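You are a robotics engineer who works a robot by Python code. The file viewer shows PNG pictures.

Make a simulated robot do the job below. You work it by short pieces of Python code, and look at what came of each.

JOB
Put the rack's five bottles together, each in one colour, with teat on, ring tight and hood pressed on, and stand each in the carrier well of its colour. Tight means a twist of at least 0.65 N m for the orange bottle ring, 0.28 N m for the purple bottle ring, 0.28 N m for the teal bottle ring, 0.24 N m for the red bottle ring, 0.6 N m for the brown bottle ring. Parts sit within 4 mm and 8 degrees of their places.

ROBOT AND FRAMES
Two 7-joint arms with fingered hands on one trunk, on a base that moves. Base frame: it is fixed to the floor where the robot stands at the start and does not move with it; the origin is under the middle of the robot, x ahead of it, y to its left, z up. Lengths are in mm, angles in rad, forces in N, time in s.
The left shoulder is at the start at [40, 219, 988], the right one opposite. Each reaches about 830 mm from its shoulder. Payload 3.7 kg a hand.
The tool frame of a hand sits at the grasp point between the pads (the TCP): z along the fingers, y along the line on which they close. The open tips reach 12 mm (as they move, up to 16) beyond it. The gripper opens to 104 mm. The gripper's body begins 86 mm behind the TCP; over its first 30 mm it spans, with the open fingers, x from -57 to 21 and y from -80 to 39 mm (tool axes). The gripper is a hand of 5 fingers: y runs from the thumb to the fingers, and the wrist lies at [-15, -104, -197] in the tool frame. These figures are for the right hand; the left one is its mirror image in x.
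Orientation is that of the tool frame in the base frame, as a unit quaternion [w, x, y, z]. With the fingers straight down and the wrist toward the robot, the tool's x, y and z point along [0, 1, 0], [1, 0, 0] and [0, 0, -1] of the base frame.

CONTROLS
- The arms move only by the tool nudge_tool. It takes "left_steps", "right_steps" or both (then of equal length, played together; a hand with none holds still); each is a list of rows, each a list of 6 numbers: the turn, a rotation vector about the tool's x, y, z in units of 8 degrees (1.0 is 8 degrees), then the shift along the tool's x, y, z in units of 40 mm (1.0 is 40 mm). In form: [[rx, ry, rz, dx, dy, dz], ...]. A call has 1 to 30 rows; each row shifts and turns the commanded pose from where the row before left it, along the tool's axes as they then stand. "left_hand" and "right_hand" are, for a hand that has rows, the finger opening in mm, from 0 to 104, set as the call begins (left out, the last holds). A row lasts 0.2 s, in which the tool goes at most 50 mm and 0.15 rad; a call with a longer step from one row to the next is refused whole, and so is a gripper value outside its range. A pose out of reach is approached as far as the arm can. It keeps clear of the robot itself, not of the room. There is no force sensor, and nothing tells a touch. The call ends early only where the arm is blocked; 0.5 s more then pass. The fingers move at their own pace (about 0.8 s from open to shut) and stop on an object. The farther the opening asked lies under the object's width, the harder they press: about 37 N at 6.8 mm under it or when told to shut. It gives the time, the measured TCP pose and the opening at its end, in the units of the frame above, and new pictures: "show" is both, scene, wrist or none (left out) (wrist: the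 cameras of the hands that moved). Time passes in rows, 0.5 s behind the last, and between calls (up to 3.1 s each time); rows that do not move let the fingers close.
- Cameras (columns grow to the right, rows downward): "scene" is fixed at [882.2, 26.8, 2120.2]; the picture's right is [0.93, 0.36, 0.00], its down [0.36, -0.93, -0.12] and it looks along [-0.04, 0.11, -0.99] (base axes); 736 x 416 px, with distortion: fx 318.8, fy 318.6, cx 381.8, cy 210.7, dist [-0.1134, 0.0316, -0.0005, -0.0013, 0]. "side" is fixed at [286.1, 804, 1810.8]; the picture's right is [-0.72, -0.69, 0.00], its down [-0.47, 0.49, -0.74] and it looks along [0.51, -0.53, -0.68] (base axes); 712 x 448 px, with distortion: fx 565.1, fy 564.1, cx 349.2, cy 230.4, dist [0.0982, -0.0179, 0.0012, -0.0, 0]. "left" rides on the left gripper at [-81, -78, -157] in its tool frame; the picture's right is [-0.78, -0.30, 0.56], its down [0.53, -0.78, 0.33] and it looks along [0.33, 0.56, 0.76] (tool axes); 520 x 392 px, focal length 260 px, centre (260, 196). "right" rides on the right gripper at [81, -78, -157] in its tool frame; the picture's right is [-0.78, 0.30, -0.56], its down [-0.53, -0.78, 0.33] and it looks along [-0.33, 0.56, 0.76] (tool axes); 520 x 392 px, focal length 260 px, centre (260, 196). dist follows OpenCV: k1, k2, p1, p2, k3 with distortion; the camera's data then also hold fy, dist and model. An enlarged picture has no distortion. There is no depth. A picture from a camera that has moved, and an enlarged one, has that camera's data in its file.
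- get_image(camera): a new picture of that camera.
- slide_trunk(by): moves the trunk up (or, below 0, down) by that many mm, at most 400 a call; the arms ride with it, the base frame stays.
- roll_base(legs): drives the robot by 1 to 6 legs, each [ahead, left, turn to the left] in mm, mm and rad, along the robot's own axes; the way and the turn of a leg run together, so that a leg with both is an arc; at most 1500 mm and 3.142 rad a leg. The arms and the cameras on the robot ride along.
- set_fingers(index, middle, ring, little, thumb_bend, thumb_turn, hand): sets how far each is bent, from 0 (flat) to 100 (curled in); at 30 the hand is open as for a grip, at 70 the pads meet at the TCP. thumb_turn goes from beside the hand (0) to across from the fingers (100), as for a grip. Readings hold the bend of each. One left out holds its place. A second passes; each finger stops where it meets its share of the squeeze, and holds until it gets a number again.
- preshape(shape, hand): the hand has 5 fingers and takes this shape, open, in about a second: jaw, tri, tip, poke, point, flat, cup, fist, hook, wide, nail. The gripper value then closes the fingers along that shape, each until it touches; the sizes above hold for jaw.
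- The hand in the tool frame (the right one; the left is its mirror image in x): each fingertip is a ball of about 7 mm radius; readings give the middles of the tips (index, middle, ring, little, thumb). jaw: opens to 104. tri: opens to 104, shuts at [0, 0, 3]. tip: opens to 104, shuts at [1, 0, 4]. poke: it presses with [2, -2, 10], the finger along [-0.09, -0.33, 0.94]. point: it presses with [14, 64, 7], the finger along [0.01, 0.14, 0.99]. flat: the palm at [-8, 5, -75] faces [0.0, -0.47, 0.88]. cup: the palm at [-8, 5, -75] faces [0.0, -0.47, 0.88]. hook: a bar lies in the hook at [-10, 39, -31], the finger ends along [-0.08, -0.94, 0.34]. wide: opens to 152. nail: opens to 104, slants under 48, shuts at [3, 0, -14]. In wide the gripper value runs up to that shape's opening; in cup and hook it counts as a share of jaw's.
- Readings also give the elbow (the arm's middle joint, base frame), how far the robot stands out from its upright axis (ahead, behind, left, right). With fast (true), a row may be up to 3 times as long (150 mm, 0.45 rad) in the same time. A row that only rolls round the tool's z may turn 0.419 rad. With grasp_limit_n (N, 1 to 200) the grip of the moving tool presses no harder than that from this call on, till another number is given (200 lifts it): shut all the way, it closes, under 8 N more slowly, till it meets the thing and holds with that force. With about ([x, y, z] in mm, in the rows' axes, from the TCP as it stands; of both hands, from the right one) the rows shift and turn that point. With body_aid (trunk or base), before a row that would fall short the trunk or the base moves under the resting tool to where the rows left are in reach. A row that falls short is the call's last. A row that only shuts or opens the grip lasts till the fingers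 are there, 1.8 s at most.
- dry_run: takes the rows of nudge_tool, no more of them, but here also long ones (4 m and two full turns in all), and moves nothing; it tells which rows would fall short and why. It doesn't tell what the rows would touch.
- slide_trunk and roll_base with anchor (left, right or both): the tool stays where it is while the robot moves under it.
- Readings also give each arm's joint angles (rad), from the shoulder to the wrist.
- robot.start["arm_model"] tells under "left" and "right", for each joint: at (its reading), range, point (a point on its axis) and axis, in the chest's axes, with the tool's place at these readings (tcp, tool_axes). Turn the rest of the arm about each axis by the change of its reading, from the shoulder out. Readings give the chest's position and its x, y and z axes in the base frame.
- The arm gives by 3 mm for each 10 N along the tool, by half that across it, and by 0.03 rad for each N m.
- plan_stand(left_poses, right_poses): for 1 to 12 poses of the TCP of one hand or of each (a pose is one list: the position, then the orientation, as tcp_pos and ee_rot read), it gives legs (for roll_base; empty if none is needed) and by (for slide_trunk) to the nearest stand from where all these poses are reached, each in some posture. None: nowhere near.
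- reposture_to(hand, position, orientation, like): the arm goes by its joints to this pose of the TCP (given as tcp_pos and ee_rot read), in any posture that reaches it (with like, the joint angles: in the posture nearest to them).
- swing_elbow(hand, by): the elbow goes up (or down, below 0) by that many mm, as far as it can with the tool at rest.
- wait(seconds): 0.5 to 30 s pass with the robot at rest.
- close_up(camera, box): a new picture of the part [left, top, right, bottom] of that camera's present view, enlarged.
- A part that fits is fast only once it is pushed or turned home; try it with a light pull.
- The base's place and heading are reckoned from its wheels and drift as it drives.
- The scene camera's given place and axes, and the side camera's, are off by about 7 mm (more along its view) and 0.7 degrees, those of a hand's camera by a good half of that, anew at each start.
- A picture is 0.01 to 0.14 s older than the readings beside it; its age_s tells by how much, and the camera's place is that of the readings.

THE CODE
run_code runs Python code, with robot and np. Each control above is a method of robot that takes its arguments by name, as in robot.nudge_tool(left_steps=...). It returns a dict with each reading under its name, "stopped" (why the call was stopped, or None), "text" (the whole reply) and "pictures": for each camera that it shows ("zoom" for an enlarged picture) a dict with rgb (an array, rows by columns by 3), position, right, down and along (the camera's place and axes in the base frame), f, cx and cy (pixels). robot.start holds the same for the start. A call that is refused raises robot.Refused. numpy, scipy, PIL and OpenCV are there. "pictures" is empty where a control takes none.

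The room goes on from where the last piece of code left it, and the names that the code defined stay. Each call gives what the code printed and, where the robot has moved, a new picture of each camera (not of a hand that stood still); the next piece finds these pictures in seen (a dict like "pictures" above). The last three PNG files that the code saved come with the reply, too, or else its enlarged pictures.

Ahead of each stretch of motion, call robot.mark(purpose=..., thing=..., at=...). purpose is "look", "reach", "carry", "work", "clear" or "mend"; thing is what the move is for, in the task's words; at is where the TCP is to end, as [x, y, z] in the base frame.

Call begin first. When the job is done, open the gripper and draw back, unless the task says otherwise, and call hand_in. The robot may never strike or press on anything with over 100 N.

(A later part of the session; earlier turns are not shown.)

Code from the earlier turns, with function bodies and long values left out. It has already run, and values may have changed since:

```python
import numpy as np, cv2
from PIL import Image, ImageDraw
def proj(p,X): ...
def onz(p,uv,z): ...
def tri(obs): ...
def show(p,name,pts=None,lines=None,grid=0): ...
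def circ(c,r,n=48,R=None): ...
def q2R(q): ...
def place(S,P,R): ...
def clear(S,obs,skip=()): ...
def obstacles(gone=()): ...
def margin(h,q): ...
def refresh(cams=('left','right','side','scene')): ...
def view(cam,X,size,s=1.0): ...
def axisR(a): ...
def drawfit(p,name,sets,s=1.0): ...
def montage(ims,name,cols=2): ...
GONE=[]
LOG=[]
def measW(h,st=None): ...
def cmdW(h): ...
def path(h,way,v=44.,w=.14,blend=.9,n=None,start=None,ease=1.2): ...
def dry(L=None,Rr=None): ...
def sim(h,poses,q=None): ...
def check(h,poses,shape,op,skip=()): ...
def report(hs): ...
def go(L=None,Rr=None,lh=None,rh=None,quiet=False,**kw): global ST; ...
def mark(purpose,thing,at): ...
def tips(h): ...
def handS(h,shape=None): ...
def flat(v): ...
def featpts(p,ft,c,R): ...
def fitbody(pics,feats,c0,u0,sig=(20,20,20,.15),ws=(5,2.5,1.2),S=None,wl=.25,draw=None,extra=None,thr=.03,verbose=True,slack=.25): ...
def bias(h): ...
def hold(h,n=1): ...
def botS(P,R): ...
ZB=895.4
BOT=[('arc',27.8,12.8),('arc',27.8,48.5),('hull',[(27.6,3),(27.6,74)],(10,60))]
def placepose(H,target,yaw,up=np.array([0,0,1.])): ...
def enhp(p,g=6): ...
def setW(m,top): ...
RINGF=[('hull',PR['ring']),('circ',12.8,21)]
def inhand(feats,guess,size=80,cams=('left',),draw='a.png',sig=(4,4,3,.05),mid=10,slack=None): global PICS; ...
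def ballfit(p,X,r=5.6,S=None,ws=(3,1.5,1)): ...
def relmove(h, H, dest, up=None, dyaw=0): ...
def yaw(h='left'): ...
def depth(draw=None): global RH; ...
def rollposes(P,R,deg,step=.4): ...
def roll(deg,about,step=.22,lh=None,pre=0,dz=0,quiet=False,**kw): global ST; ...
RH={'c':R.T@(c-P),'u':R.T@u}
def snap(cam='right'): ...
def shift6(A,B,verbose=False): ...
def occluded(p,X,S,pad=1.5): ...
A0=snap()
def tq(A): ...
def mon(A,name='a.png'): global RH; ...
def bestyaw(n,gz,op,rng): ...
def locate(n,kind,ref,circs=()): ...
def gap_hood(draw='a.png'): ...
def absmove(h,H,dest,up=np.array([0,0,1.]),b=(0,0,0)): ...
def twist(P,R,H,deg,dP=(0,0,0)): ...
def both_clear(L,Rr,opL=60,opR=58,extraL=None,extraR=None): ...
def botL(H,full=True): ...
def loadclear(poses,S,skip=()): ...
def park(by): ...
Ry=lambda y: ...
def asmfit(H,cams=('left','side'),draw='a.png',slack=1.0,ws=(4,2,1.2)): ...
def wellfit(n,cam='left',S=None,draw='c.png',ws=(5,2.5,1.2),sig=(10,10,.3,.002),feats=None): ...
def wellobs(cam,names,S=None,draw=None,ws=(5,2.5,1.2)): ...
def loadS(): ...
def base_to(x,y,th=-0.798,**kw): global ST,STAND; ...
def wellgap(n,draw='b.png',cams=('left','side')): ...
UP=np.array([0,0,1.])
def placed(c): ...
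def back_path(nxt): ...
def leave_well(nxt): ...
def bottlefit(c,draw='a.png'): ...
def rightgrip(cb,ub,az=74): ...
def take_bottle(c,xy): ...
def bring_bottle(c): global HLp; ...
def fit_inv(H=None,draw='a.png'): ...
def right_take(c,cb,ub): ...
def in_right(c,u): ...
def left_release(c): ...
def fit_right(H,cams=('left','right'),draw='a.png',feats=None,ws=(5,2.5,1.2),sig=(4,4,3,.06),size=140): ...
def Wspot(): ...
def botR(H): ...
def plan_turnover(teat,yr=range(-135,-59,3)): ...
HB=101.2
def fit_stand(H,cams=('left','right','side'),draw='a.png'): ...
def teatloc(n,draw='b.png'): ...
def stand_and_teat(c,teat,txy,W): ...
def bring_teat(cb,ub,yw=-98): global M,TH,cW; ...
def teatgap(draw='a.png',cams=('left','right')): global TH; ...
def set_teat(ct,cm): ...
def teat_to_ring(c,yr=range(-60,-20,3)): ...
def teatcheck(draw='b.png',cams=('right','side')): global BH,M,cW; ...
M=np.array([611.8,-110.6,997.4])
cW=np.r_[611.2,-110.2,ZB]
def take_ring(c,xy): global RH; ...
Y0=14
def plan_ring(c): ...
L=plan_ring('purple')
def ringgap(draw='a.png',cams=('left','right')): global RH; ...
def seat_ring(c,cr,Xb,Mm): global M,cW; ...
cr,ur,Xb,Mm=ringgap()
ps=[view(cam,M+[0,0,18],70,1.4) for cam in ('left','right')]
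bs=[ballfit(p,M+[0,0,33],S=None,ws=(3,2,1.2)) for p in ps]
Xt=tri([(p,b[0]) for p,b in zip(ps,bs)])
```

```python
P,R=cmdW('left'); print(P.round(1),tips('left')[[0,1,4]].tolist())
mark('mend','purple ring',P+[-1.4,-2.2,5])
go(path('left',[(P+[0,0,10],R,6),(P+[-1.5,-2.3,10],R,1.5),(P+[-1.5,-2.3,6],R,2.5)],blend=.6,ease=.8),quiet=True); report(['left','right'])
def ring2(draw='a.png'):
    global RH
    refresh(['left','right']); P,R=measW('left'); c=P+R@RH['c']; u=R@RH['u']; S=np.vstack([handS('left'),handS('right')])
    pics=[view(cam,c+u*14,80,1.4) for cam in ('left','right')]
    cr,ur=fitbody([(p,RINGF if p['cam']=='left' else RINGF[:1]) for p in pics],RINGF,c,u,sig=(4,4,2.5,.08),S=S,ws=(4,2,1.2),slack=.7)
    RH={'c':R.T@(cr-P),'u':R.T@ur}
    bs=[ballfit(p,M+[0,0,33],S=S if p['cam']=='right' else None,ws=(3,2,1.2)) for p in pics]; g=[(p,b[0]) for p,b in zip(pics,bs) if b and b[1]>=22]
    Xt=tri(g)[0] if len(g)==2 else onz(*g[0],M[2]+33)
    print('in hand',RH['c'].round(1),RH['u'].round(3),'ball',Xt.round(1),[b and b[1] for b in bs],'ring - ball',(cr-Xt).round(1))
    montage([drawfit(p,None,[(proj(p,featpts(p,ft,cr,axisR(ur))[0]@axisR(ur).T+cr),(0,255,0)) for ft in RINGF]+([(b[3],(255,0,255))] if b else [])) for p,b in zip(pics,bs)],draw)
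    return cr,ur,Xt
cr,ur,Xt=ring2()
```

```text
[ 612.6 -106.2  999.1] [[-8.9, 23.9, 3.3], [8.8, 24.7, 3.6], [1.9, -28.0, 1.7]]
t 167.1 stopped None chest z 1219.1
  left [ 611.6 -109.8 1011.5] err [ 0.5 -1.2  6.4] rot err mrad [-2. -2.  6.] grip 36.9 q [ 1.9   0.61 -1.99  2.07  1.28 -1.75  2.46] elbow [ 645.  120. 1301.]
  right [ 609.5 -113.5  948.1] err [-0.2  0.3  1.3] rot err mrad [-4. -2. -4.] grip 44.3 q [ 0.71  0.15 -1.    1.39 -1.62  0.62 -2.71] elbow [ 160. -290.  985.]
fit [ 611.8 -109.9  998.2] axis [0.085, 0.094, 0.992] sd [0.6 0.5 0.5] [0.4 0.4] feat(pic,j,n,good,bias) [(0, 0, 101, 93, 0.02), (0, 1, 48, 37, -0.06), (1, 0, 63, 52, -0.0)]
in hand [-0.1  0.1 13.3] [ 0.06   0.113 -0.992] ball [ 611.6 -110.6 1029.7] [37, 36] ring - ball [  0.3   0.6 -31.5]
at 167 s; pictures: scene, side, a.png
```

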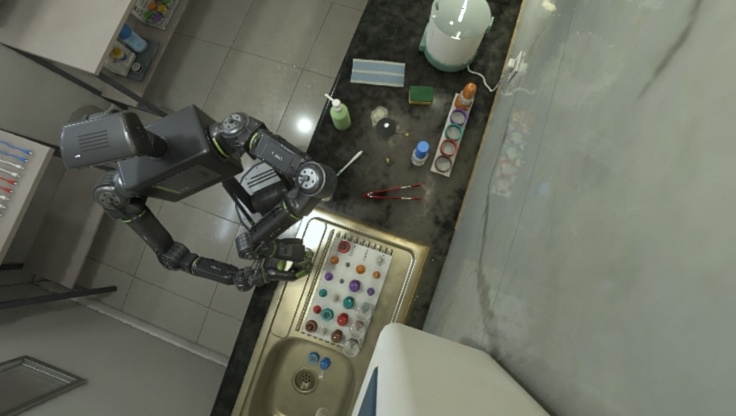

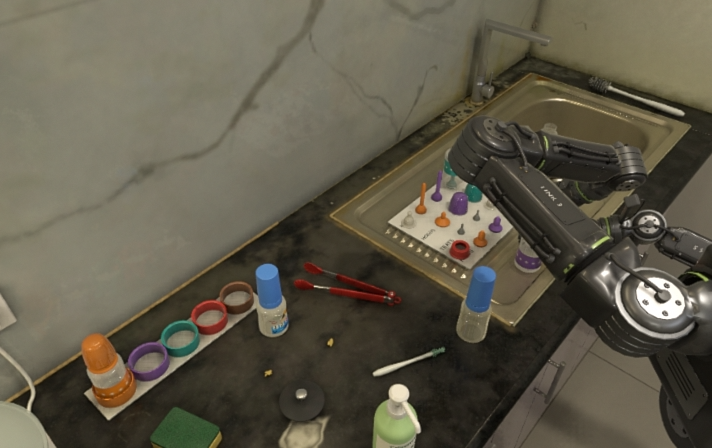

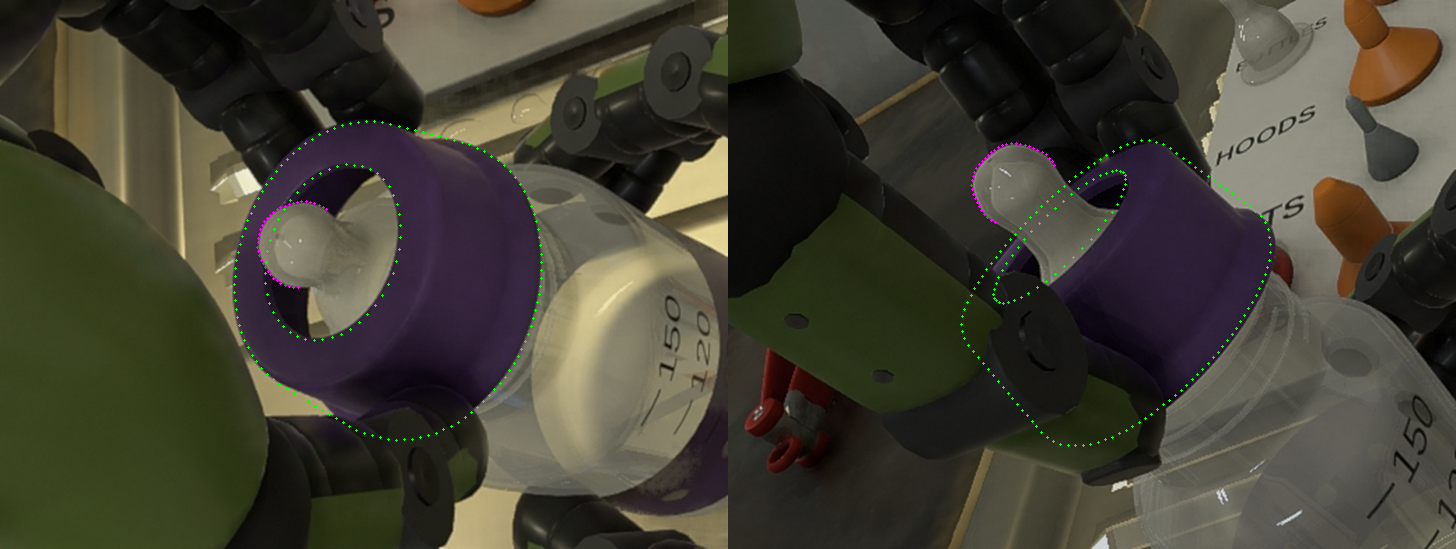

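```python
P,R=cmdW('left'); T=np.r_[P[:2]+[0,-.6],1013.6]
mark('mend','purple ring',T)
go(path('left',[(T,R,5)],blend=.6,ease=.8),quiet=True); report(['left','right'])
cr,ur,Xt=ring2()
```

```text
t 168.0 stopped None chest z 1218.9
  left [ 611.7 -108.9 1012.4] err [ 0.6  0.3 -1.2] rot err mrad [-2. -2.  3.] grip 35.8 q [ 1.9   0.61 -1.98  2.07  1.29 -1.76  2.46] elbow [ 641.  121. 1301.]
  right [ 609.9 -113.5  948. ] err [0.2 0.3 1.2] rot err mrad [-1. -1. -1.] grip 44.3 q [ 0.71  0.15 -1.    1.39 -1.62  0.62 -2.71] elbow [ 157. -292.  986.]
fit [ 609.6 -112.2  999.7] axis [0.069, 0.064, 0.996] sd [0.6 0.5 0.5] [0.4 0.4] feat(pic,j,n,good,bias) [(0, 0, 99, 92, -0.02), (0, 1, 46, 37, -0.05), (1, 0, 66, 59, -0.02)]
in hand [-2.6 -2.9 12.7] [ 0.035  0.09  -0.995] ball [ 609.8 -113.4 1031.9] [37, 36] ring - ball [ -0.2   1.2 -32.2]
at 168 s; pictures: scene, side, a.png
```

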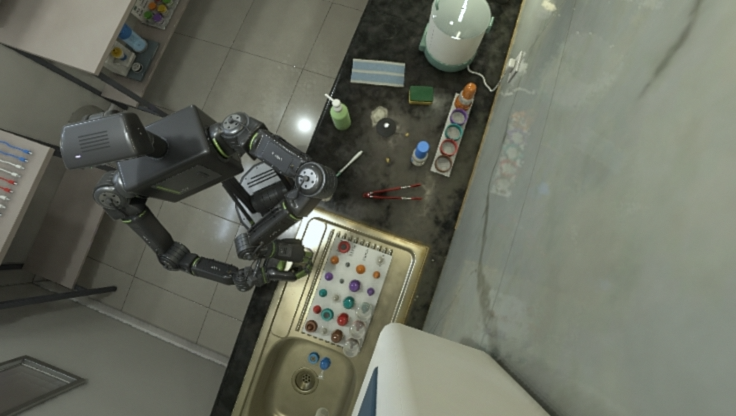

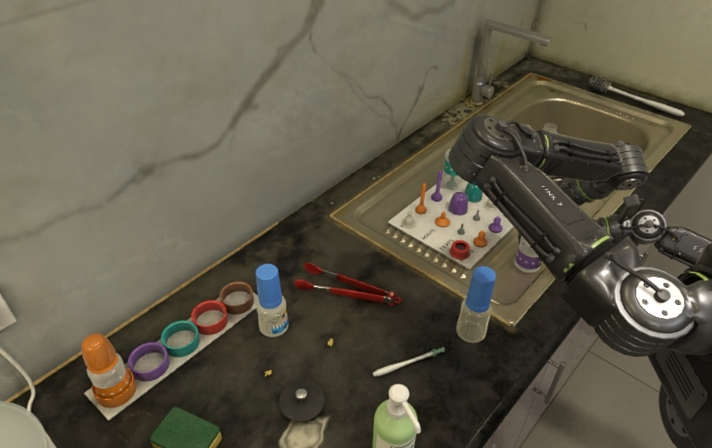

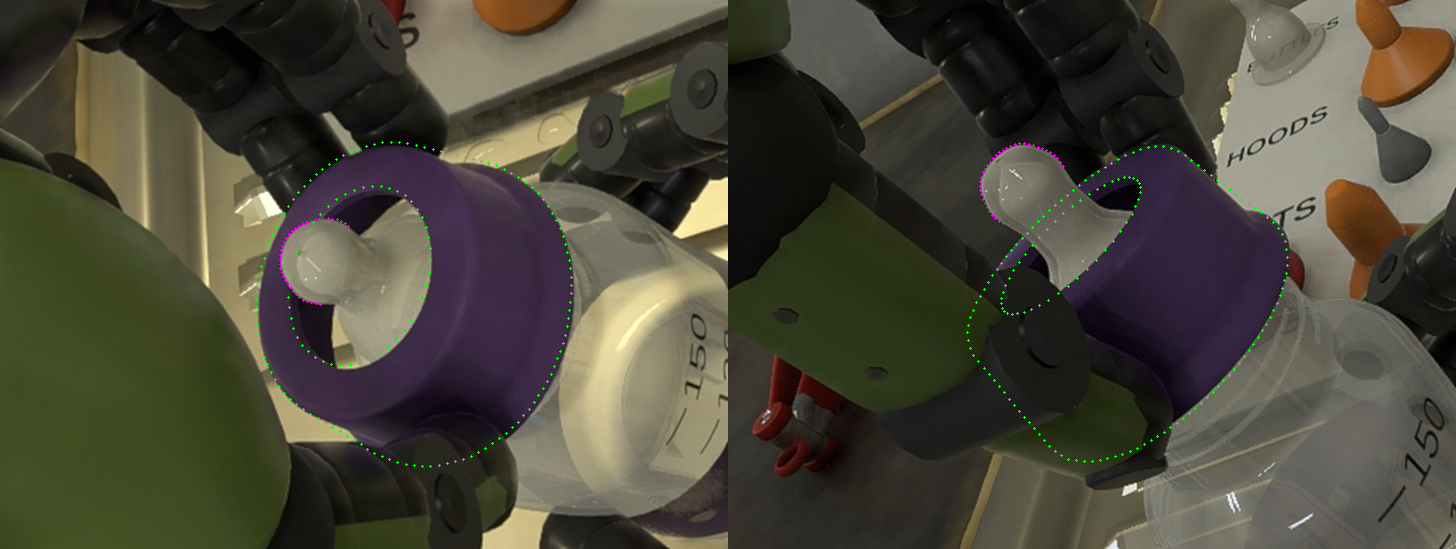

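```python
refresh(); p=view('right',M+[-8,-10,0],45,1.6); p2=view('left',M+[-8,-14,0],45,1.6)
def brighten(p,g=2.0): return Image.fromarray((255*(p['rgb']/255.)**(1/g)).astype(np.uint8))
montage([brighten(p),brighten(p2)],'a.png'); show(view('side',M,100,1.2),'b.png')
print(p['position'],p2['position'])
```

```text
[ 502.443 -206.402 1081.54 ] [ 552.019 -210.965 1167.728]
at 168 s; pictures: a.png, b.png
```

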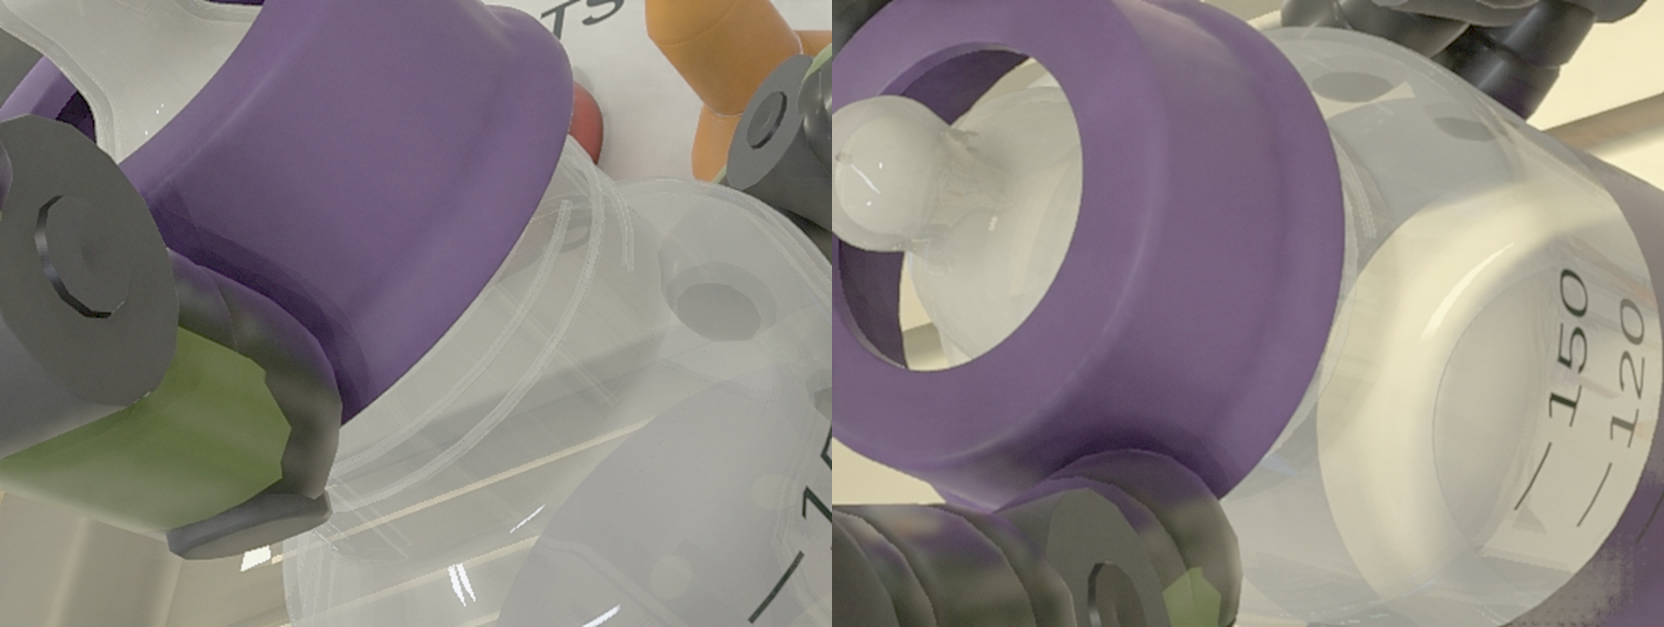

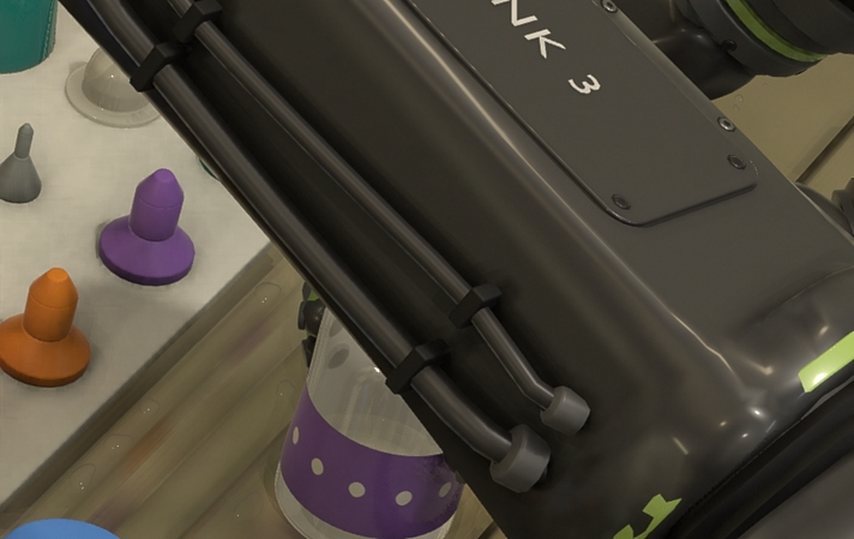

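```python
P,R=cmdW('left'); T=P+[0,-.4,-5.5]
mark('mend','purple ring',T)
go(path('left',[(T,R,3)],blend=.6,ease=.8),quiet=True); report(['left','right'])
cr,ur,Xt=ring2()
```

```text
t 169.0 stopped None chest z 1219.0
  left [ 610.9 -110.3 1008.6] err [-0.2 -0.7  0.5] rot err mrad [-1. -4.  3.] grip 36.0 q [ 1.89  0.6  -1.99  2.07  1.28 -1.75  2.46] elbow [ 644.  118. 1294.]
  right [ 609.9 -113.5  948. ] err [0.2 0.3 1.2] rot err mrad [-4.  0. -2.] grip 44.3 q [ 0.71  0.15 -1.    1.39 -1.62  0.62 -2.71] elbow [ 157. -292.  986.]
fit [ 609.  -113.   996.8] axis [0.075, 0.07, 0.995] sd [0.6 0.5 0.5] [0.4 0.5] feat(pic,j,n,good,bias) [(0, 0, 96, 85, 0.01), (0, 1, 41, 33, -0.01), (1, 0, 64, 55, -0.06)]
in hand [-2.1 -2.6 11.8] [ 0.041  0.098 -0.994] ball [ 610.6 -112.2 1031.7] [32, 36] ring - ball [ -1.6  -0.8 -35. ]
at 169 s; pictures: scene, left, side, a.png
```

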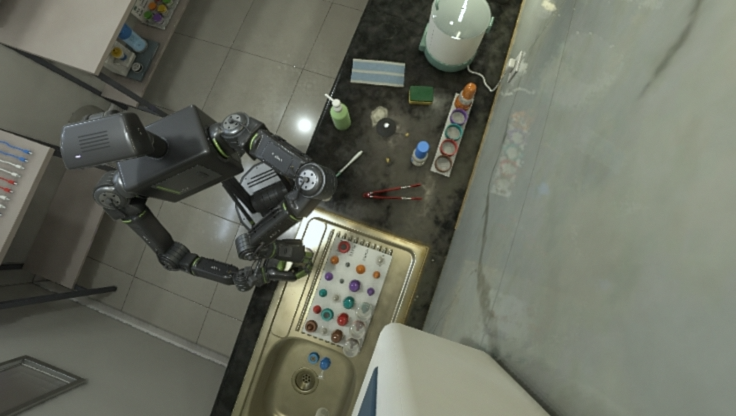

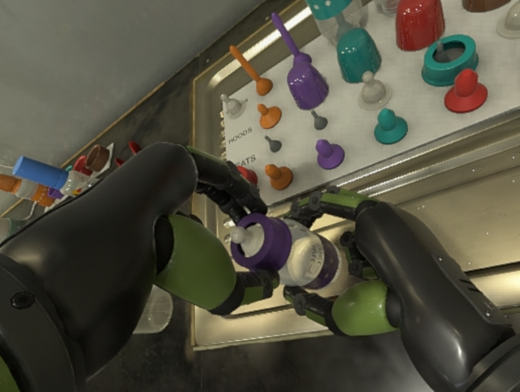

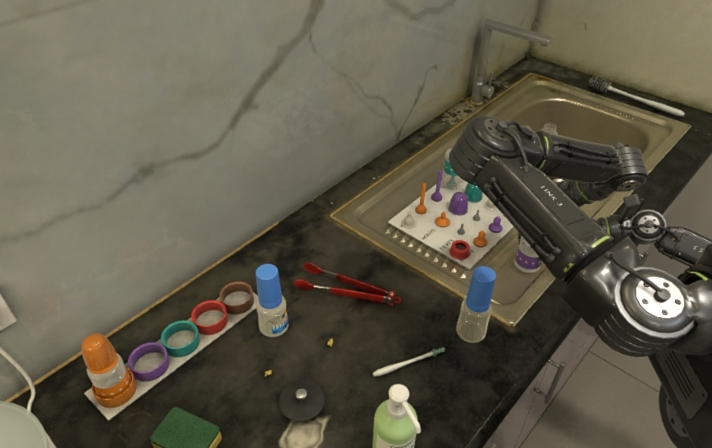

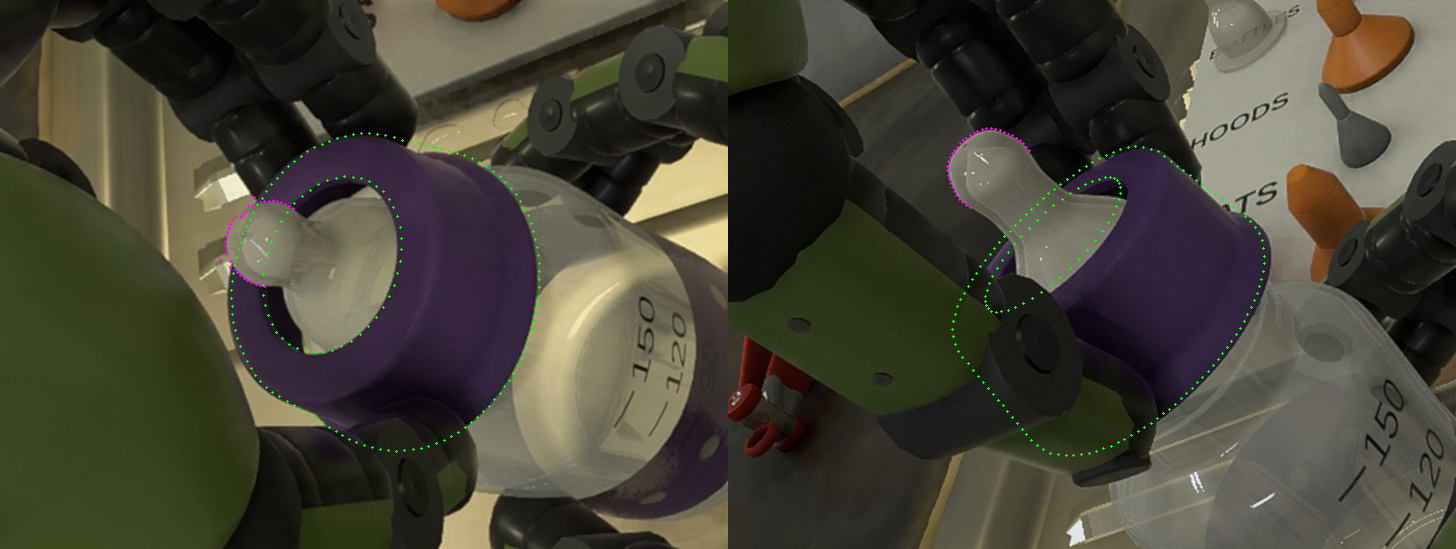

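```python
P,R=measW('left'); cr=P+R@RH['c']
dest=np.r_[cr[:2]+[1.2,0.7],cr[2]-(44.3-35)-2.8]
P1,R1=relmove('left',RH,np.r_[dest[:2],cr[2]-2.5],UP); P2,R2=relmove('left',RH,dest,UP)
La=path('left',[(P1,R1,2),(P2,R2,4)],w=.04)
def turnposes(P,R,H,deg,step=.145,dz=0):
    a=np.radians(deg); n=int(np.ceil(abs(a)/step+1)); w=np.ones(n); w[0]=w[-1]=.5
    return [twist(P,R,H,np.degrees(x),(0,0,dz*x/a)) for x in np.cumsum(w/w.sum()*a)]
Lb=turnposes(P2,R2,RH,264,.2)
print(len(La),len(Lb)); check('left',La+Lb,'tri',36,skip=['work']); both_clear(La+Lb,None,36,45)
print([(round(margin('left',x[0]),2),round(x[1],2)) for x in sim('left',La+Lb)][::2])
dry(La+Lb)
```

```text
7 25
left 32 rows; clear (-4.8, 'work', 22) over top 78 arm 90.7 ik err 0.001 margin 0.03 q [ 1.73  0.4  -1.98  1.28  2.13 -1.97 -2.76] elbow [ 632.   55. 1259.]
between hands min 17 at 8 [32, 32, 32, 31, 28, 25, 24, 22, 17, 19, 18, 18]
[(np.float64(0.25), 0.0), (np.float64(0.21), 0.0), (np.float64(0.2), 0.0), (np.float64(0.2), 0.0), (np.float64(0.32), 0.0), (np.float64(0.23), 0.0), (np.float64(0.19), 0.0), (np.float64(0.24), 0.0), (np.float64(0.03), 0.0), (np.float64(0.24), 0.0), (np.float64(0.46), 0.0), (np.float64(0.37), 0.0), (np.float64(0.37), 0.0), (np.float64(0.32), 0.0), (np.float64(0.15), 0.0), (np.float64(0.05), 0.0)]
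Traceback (most recent call last):
  File "code123", line 11, in <module>
    dry(La+Lb)
    ~~~^^^^^^^
Refused: the rows must be a list of 1 to 30 entries
at 169 s; pictures: none, as the robot has not moved
```

```python
mark('mend','purple ring',P2); go(La,quiet=True); report(['left','right'])
cr,ur,Xt=ring2(); depth()
```

```text
t 170.6 stopped None chest z 1219.1
  left [ 611.  -111.8  999.5] err [-0.4 -2.1  3.2] rot err mrad [-2. -0.  4.] grip 36.0 q [ 1.87  0.53 -2.02  2.04  1.26 -1.81  2.49] elbow [ 639.   92. 1296.]
  right [ 609.9 -113.3  948. ] err [0.2 0.5 1.2] rot err mrad [-4.  0. -2.] grip 44.3 q [ 0.71  0.14 -1.    1.39 -1.62  0.62 -2.71] elbow [ 158. -289.  986.]
fit [ 611.  -111.9  987.1] axis [0.0, -0.002, 1.0] sd [0.6 0.5 0.5] [0.5 0.6] feat(pic,j,n,good,bias) [(0, 0, 90, 82, -0.01), (0, 1, 35, 32, -0.07), (1, 0, 57, 44, -0.01)]
in hand [-0.7 -1.2 12.4] [ 0.039  0.094 -0.995] ball [ 611.  -111.9 1031.6] [31, 36] ring - ball [ -0.1   0.  -44.5]
tip over ring base 44.55 miss 0.0 n 32 ring [ 610.8 -111.5  987.3] [-0.001 -0.     1.   ] in hand [-0.2 -1.2 12.2]
at 171 s; pictures: scene, left, side, a.png
```

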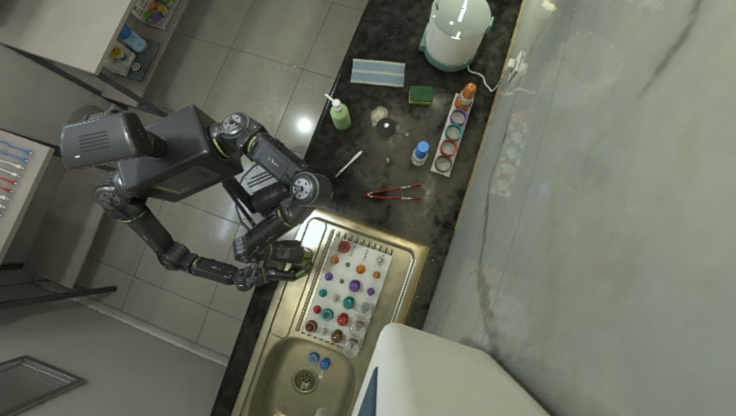

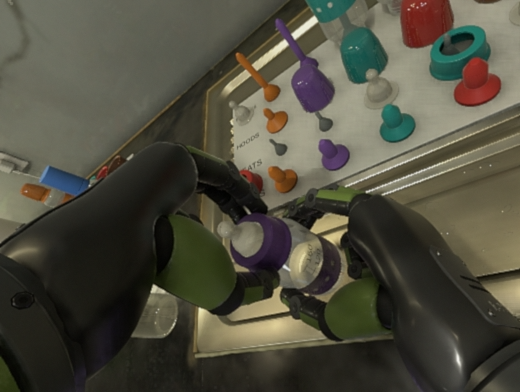

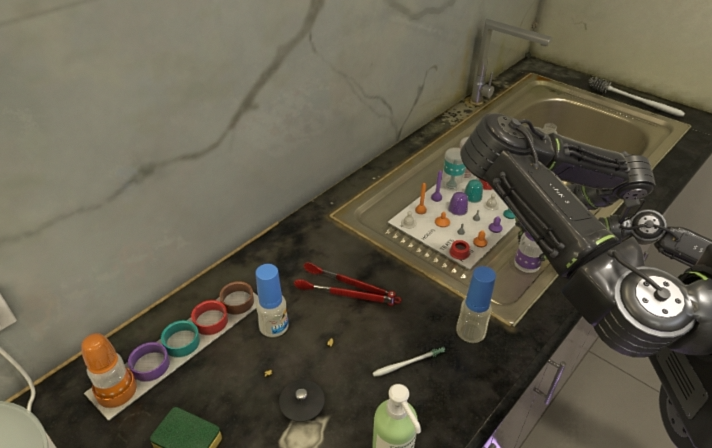

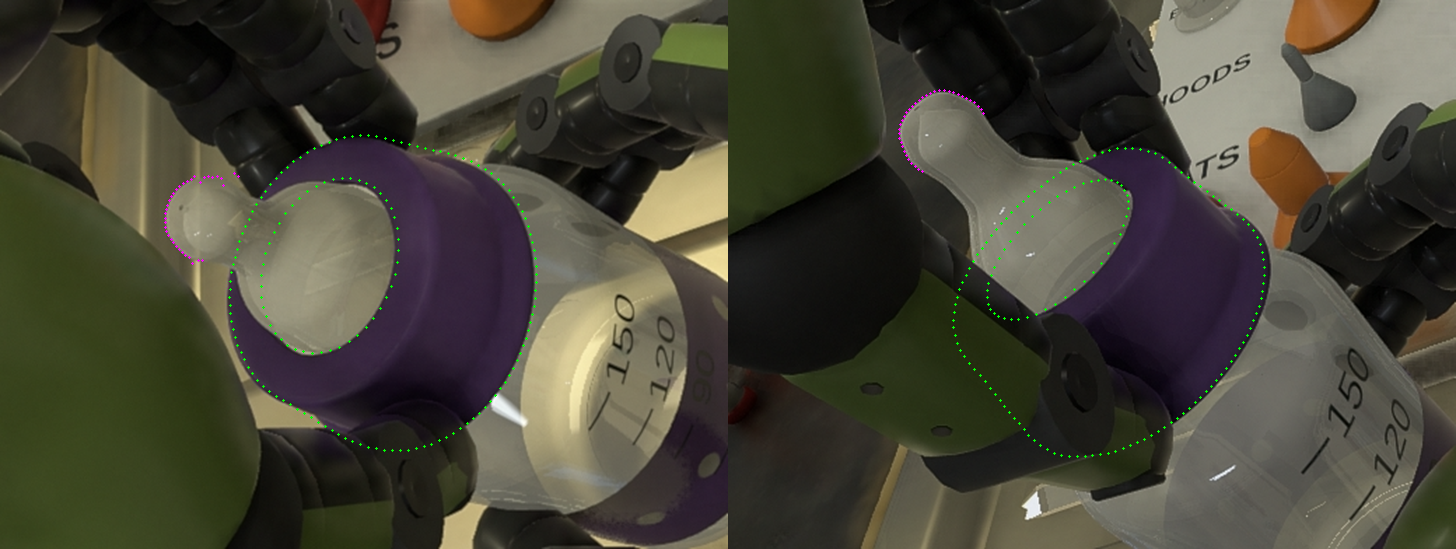

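```python
RH['c']=np.array([-0.5,-1.2,12.3]); P,R=cmdW('left')
def turnposes(P,R,H,deg,step=.145,dP=(0,0,0)):
    a=np.radians(deg); n=int(np.ceil(abs(a)/step+1)); w=np.ones(n); w[0]=w[-1]=.5
    return [twist(P,R,H,np.degrees(x),np.array(dP)*[min(1,2.5*x/a),min(1,2.5*x/a),x/a]) for x in np.cumsum(w/w.sum()*a)]
for deg in (274,270,264,256):
    Lb=turnposes(P,R,RH,deg,.2,(-.5,-1.2,-1.0))
    if dry(Lb): break
print(deg); mark('work','purple ring',Lb[-1][0]); go(Lb,quiet=True,fast=True); report(['left','right']); d1=depth('a.png'); print(tips('left')[[0,1,4]].tolist(),tips('right')[[0,1,4]].tolist())
```

```text
dry: every row is in reach
274
t 176.1 stopped None chest z 1217.3
  left [ 612.  -111.   997.1] err [ 1.1 -0.1  1.8] rot err mrad [-1.  3.  4.] grip 36.6 q [ 1.75  0.39 -1.98  1.32  2.05 -2.   -2.88] elbow [ 628.   51. 1261.]
  right [ 609.2 -114.2  947. ] err [-0.5 -0.4  0.2] rot err mrad [-2. -0. -4.] grip 43.7 q [ 0.71  0.15 -1.    1.39 -1.63  0.62 -2.7 ] elbow [ 157. -293.  987.]
tip over ring base 47.16 miss 0.2 n 37 ring [ 612.4 -113.   984.5] [0.002 0.002 1.   ] in hand [-0.7 -3.3 12.3]
[[-8.9, 23.9, 3.3], [9.4, 24.1, 3.8], [1.2, -27.1, 2.1]] [[9.3, 32.1, 3.9], [-8.0, 32.0, 3.9], [-0.1, -30.8, 3.6]]
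at 176 s; pictures: scene, left, side, a.png
```

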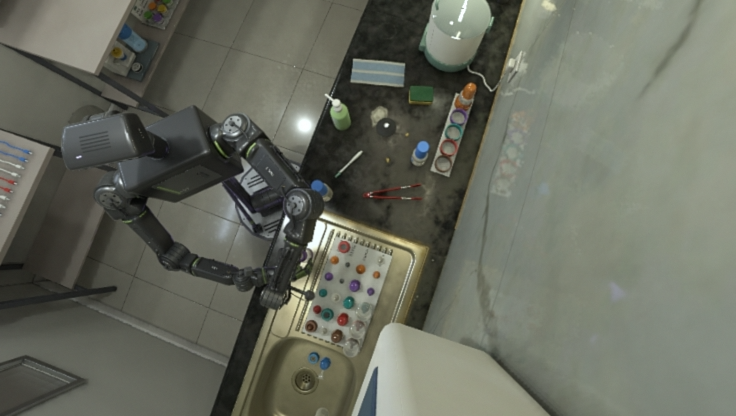

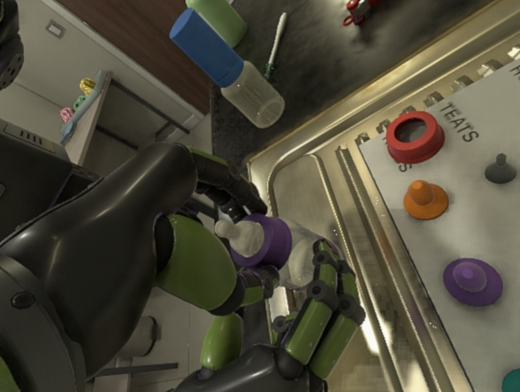

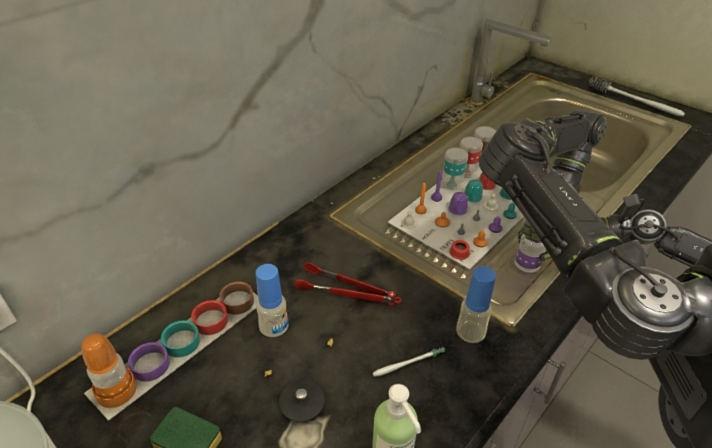

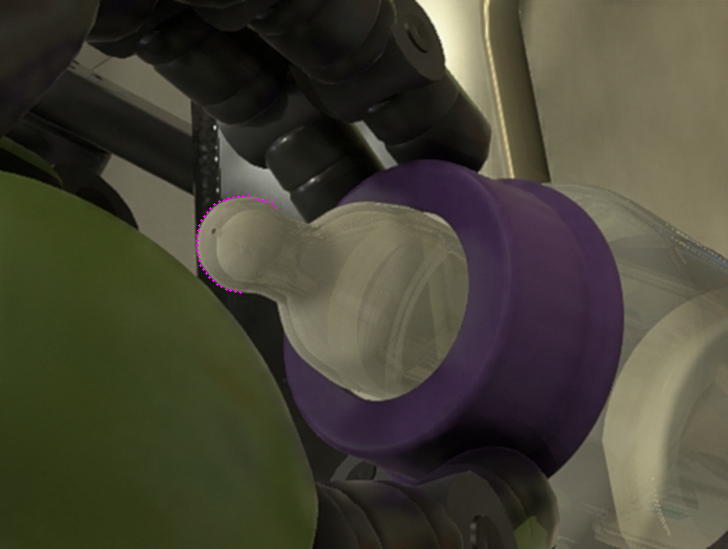

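```python
def regrip_ring(c,axy,zr):
    global RH,A0
    H={'c':np.array([-0.3,-1.2,15.0]),'u':np.array([0,0,-1.])}
    y=yaw(); y=y-360 if y>0 else y
    P,R=cmdW('left'); Pa,Ra=placepose(H,np.r_[axy,zr],y); Pe,Re=placepose(H,np.r_[axy+[0,1.0],zr],Y0)
    L=[(P,R)]+path('left',[(Pa,Ra)],w=.06,v=4,blend=.6,ease=.6)
    n=13; w=np.ones(n); w[0]=w[-1]=.5; t=np.cumsum(w/w.sum())
    L+=[placepose(H,np.r_[axy+np.array([0,1.0])*x,zr],y+(Y0-y)*x) for x in t]
    check('left',L,'tri',58,skip=['work']); both_clear(L,None,58,45); assert dry(L)
    mark('reach',c+' ring',Pe); go(L,lh=58,fast=True,quiet=True); report(['left'])
    P,R=measW('left'); RH=inhand(RINGF,{'c':R.T@(np.r_[axy,zr]-P),'u':R.T@UP},sig=(3,3,1,.015))
regrip_ring('purple',np.array([611.3,-112.]),984.4)
```

```text
left 17 rows; clear (4.3, 'work', 0) over top 76 arm 115.3 ik err 0.001 margin 0.01 q [ 2.04  0.52 -2.2   2.05  1.36 -1.57  2.5 ] elbow [ 630.  107. 1335.]
between hands min 11 at 0 [11, 12, 14, 15, 13, 15, 19, 23, 22, 21, 13, 11]
dry: every row is in reach
t 181.2 stopped None chest z 1218.9
  left [ 614.8 -112.2 1000.6] err [ 2.4 -1.7  1.2] rot err mrad [ 0.  0. 10.] grip 57.8 q [ 1.85  0.61 -1.97  2.05  1.26 -1.76  2.45] elbow [ 648.  119. 1290.]
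fit [ 610.7 -111.1  983.9] axis [-0.002, 0.001, 1.0] sd [0.3 0.3 0.4] [0.5 0.4] feat(pic,j,n,good,bias) [(0, 0, 98, 93, 0.02), (0, 1, 34, 30, -0.01)]
in hand [ 2.1 -3.7 16.7] [ 0.002 -0.001 -1.   ]
at 181 s; pictures: scene, left, side, a.png
```

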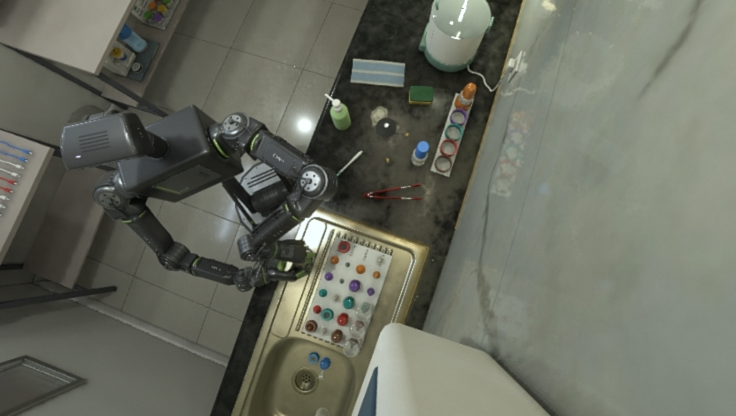

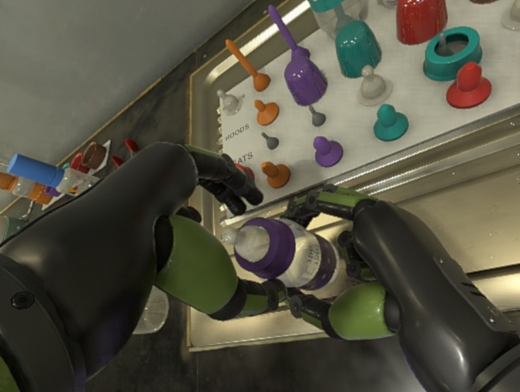

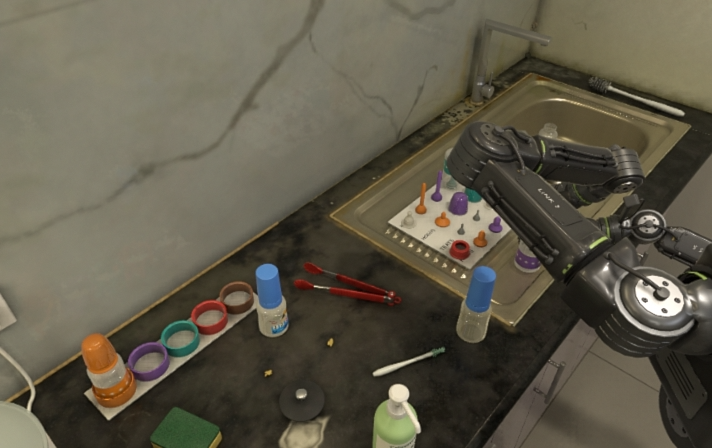

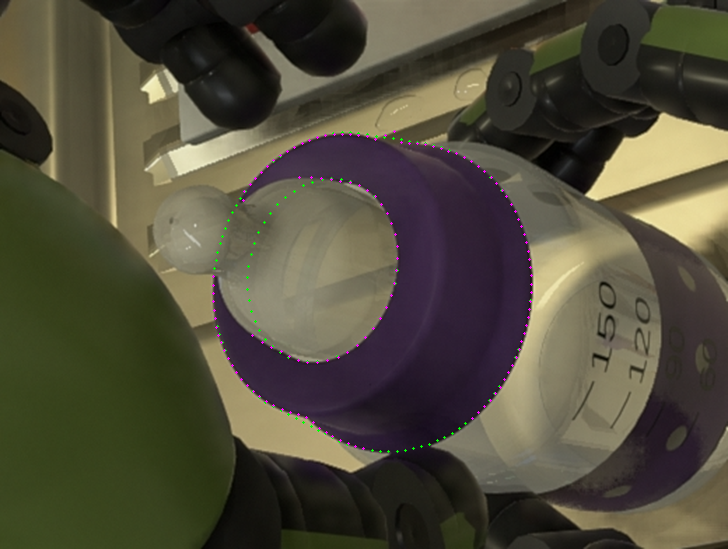

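```python
def grip_and_turn(c,deg):
    global RH,A0,cW
    P,R=cmdW('left'); want=np.array([-0.3,-1.2,15.0]); T=P+R@(RH['c']-want)
    mark('work',c+' ring',T)
    go([(P+(T-P)*.6,R),(T,R),(T,R),(T,R)],hold('right',4),lh=0,grasp_limit_n=200,quiet=True); report(['left','right'])
    RH={'c':want,'u':np.array([0,0,-1.])}; RH=inhand(RINGF,RH,sig=(3,3,1,.015),draw=None); A0=snap(); cW=np.r_[(measW('left')[0]+measW('left')[1]@RH['c'])[:2],ZB]
    print(tips('left')[[0,1,4]].tolist(),tips('right')[[0,1,4]].tolist())
    P,R=cmdW('left'); b=bias('left'); H={'c':RH['c']}
    Lb=turnposes(P,R,H,deg,.2,(b[0]*.6-.6,b[1]*.6,-deg/360*4.2)); assert dry(Lb)
    go(Lb,quiet=True,fast=True); report(['left','right']); depth(); mon(A0)
grip_and_turn('purple',200)
```

```text
t 182.4 stopped None chest z 1218.9
  left [ 609.7 -109.4  999.4] err [ 0.3 -0.7  1.7] rot err mrad [1. 2. 6.] grip 39.0 q [ 1.85  0.61 -1.97  2.06  1.26 -1.76  2.46] elbow [ 644.  121. 1289.]
  right [ 609.1 -114.5  946.8] err [-0.6 -0.7  0. ] rot err mrad [-1. -0. -2.] grip 40.3 q [ 0.71  0.15 -1.    1.39 -1.62  0.62 -2.71] elbow [ 159. -294.  988.]
fit [ 608.9 -112.2  984. ] axis [-0.004, -0.001, 1.0] sd [0.3 0.3 0.4] [0.5 0.5] feat(pic,j,n,good,bias) [(0, 0, 93, 87, 0.0), (0, 1, 34, 30, -0.0)]
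in hand [-2.6 -1.4 15.4] [ 0.002 -0.005 -1.   ]
[[-8.1, 25.7, 3.6], [8.6, 24.5, 4.2], [0.2, -28.6, 3.5]] [[8.5, 30.4, 3.6], [-8.3, 31.9, 4.3], [-0.1, -30.8, 3.6]]
dry: every row is in reach
t 186.7 stopped None chest z 1219.1
  left [ 608.8 -116.9  997.9] err [ 2.2 -2.5  2.6] rot err mrad [-13.   2.  22.] grip 29.8 q [ 1.67  0.73 -1.81  1.42  2.31 -1.55 -1.82] elbow [ 657.  147. 1238.]
  right [ 608.6 -113.9  946.1] err [-1.1 -0.1 -0.7] rot err mrad [  1.  -1. -11.] grip 38.7 q [ 0.71  0.15 -1.01  1.4  -1.64  0.61 -2.69] elbow [ 153. -290.  985.]
tip over ring base 49.62 miss 0.1 n 37 ring [ 612.5 -109.2  982.7] [0.001 0.01  1.   ] in hand [-8.2 -3.1 15.1]
twist 0.32 right gives [ 1.4 -0.3 -9.5] [-0.1 -0.3 -0.9] ring [ 612.  -110.1  981.3] [-0.001 -0.003  1.   ] in hand [-7.2 -2.7 16.5]
  L [[-9.1, 23.9, 3.9], [10.3, 19.7, 3.0], [-10.7, -25.6, 1.3]] R [[9.8, 30.1, 3.7], [-8.1, 30.4, 2.3], [2.1, -31.6, 3.5]]
at 187 s; pictures: scene, right, left, side, a.png
```

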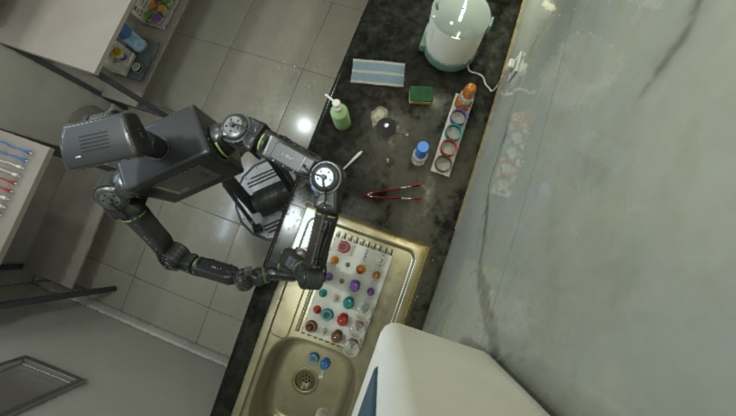

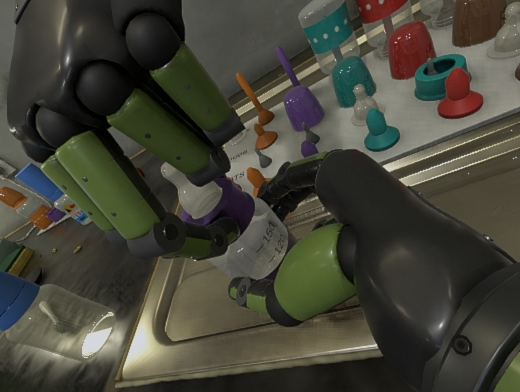

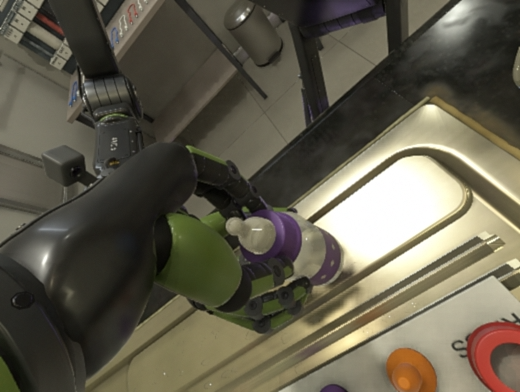

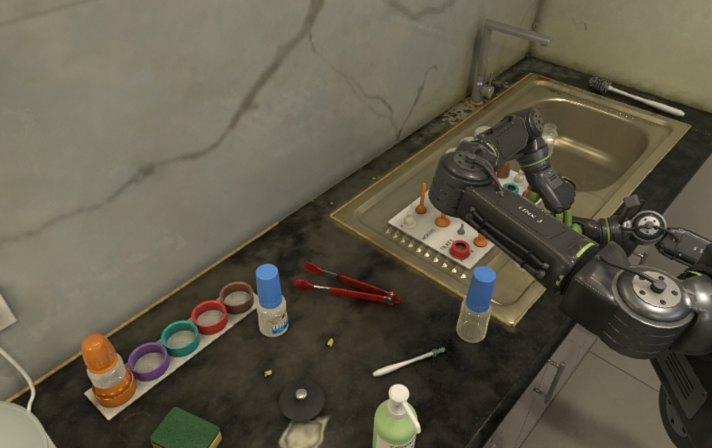

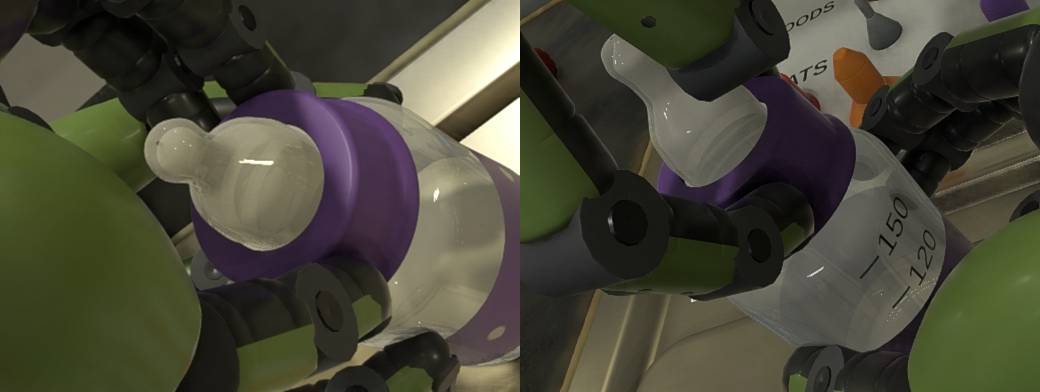

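```python
for i in range(27,36):
    s=LOG[i]; R_=q2R(s['left_ee_rot']); Rr_=q2R(s['right_ee_rot'])
    print(i,s['t'],np.round(s['left_tcp_pos'],1),'yaw %.1f'%np.degrees(np.arctan2(R_[1,1],R_[0,1])),s['left_grip_width'],np.array(s['left_fingertips'])[[0,1,4]].tolist(),'R az %.2f'%np.degrees(np.arctan2(Rr_[1,1],Rr_[0,1])),s['right_grip_width'],np.array(s['right_fingertips'])[[0,1,4]].tolist())
for k in range(3): print(shift6(A0,snap(),True).round(2))
```

```text
27 77.4 [606.  -42.8 999.4] yaw -62.0 65.3 [[-8.7, 40.4, 4.2], [9.0, 40.5, 4.3], [-0.2, -41.3, 2.8]] R az -16.14 66.1 [[8.7, 39.5, 4.1], [-9.7, 40.8, 3.7], [0.9, -41.7, 3.5]]
28 78.9 [606.6 -43.1 998.4] yaw -62.2 65.3 [[-8.7, 40.4, 4.2], [9.0, 40.5, 4.3], [-0.2, -41.3, 2.8]] R az -16.09 42.7 [[7.9, 31.2, 4.4], [-9.1, 31.1, 3.9], [-1.0, -30.9, 2.8]]
29 80.8 [606.5 -43.1 998.7] yaw -62.2 34.5 [[-8.4, 22.8, 3.8], [9.1, 24.5, 4.1], [-0.4, -26.1, 2.9]] R az -16.09 42.4 [[7.9, 31.2, 4.4], [-9.1, 31.1, 3.9], [-1.0, -30.9, 2.8]]
30 81.7 [ 606.8  -41.5 1000.3] yaw -73.6 32.8 [[-8.4, 22.8, 3.8], [8.6, 23.5, 3.9], [-5.0, -27.0, 3.2]] R az -16.57 41.5 [[8.3, 30.3, 4.1], [-9.6, 30.0, 2.8], [-0.2, -32.7, 2.6]]
31 82.3 [607.7 -42.3 999.8] yaw -73.3 28.7 [[-8.4, 22.8, 3.8], [7.9, 22.3, 3.8], [-4.1, -24.8, 2.1]] R az -16.68 38.5 [[9.5, 28.2, 4.7], [-9.0, 29.9, 2.7], [-0.2, -32.7, 2.6]]
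32 83.1 [ 606.3  -41.5 1000.3] yaw -83.1 28.7 [[-7.4, 22.9, 3.8], [7.9, 22.3, 3.8], [-6.5, -23.9, 3.3]] R az -16.88 37.7 [[9.5, 28.2, 4.7], [-9.0, 29.9, 2.7], [0.8, -33.3, 3.0]]
33 83.8 [ 606.2  -42.1 1001.4] yaw -94.9 27.9 [[-8.2, 22.4, 4.4], [7.9, 22.3, 3.8], [-6.5, -23.9, 3.3]] R az -17.28 37.7 [[8.6, 29.1, 3.9], [-10.5, 28.7, 3.0], [2.9, -33.0, 2.7]]
34 84.6 [ 608.   -44.2 1001.9] yaw -104.9 27.9 [[-7.8, 22.0, 4.0], [8.8, 22.5, 4.5], [-8.2, -22.8, 1.7]] R az -17.73 37.7 [[8.6, 29.1, 3.9], [-10.4, 28.2, 3.1], [2.4, -33.2, 3.9]]
35 89.3 [823.9 -84.7 989.5] yaw -29.1 54.8 [[-9.5, 33.6, 3.7], [9.3, 35.1, 3.9], [-0.2, -34.8, 3.1]] R az -16.19 47.4 [[9.4, 31.3, 4.1], [-10.0, 30.6, 3.4], [-0.1, -33.0, 2.9]]
n 132 median res 0.22
[ 1.39 -0.28 -9.47 -0.1  -0.31 -0.9 ]
n 131 median res 0.22
[ 1.39 -0.32 -9.48 -0.1  -0.31 -0.9 ]
n 132 median res 0.24
[ 1.4  -0.28 -9.48 -0.09 -0.31 -0.9 ]
at 187 s; pictures: 748_zoom.png, 749_zoom.png, 750_zoom.png
```

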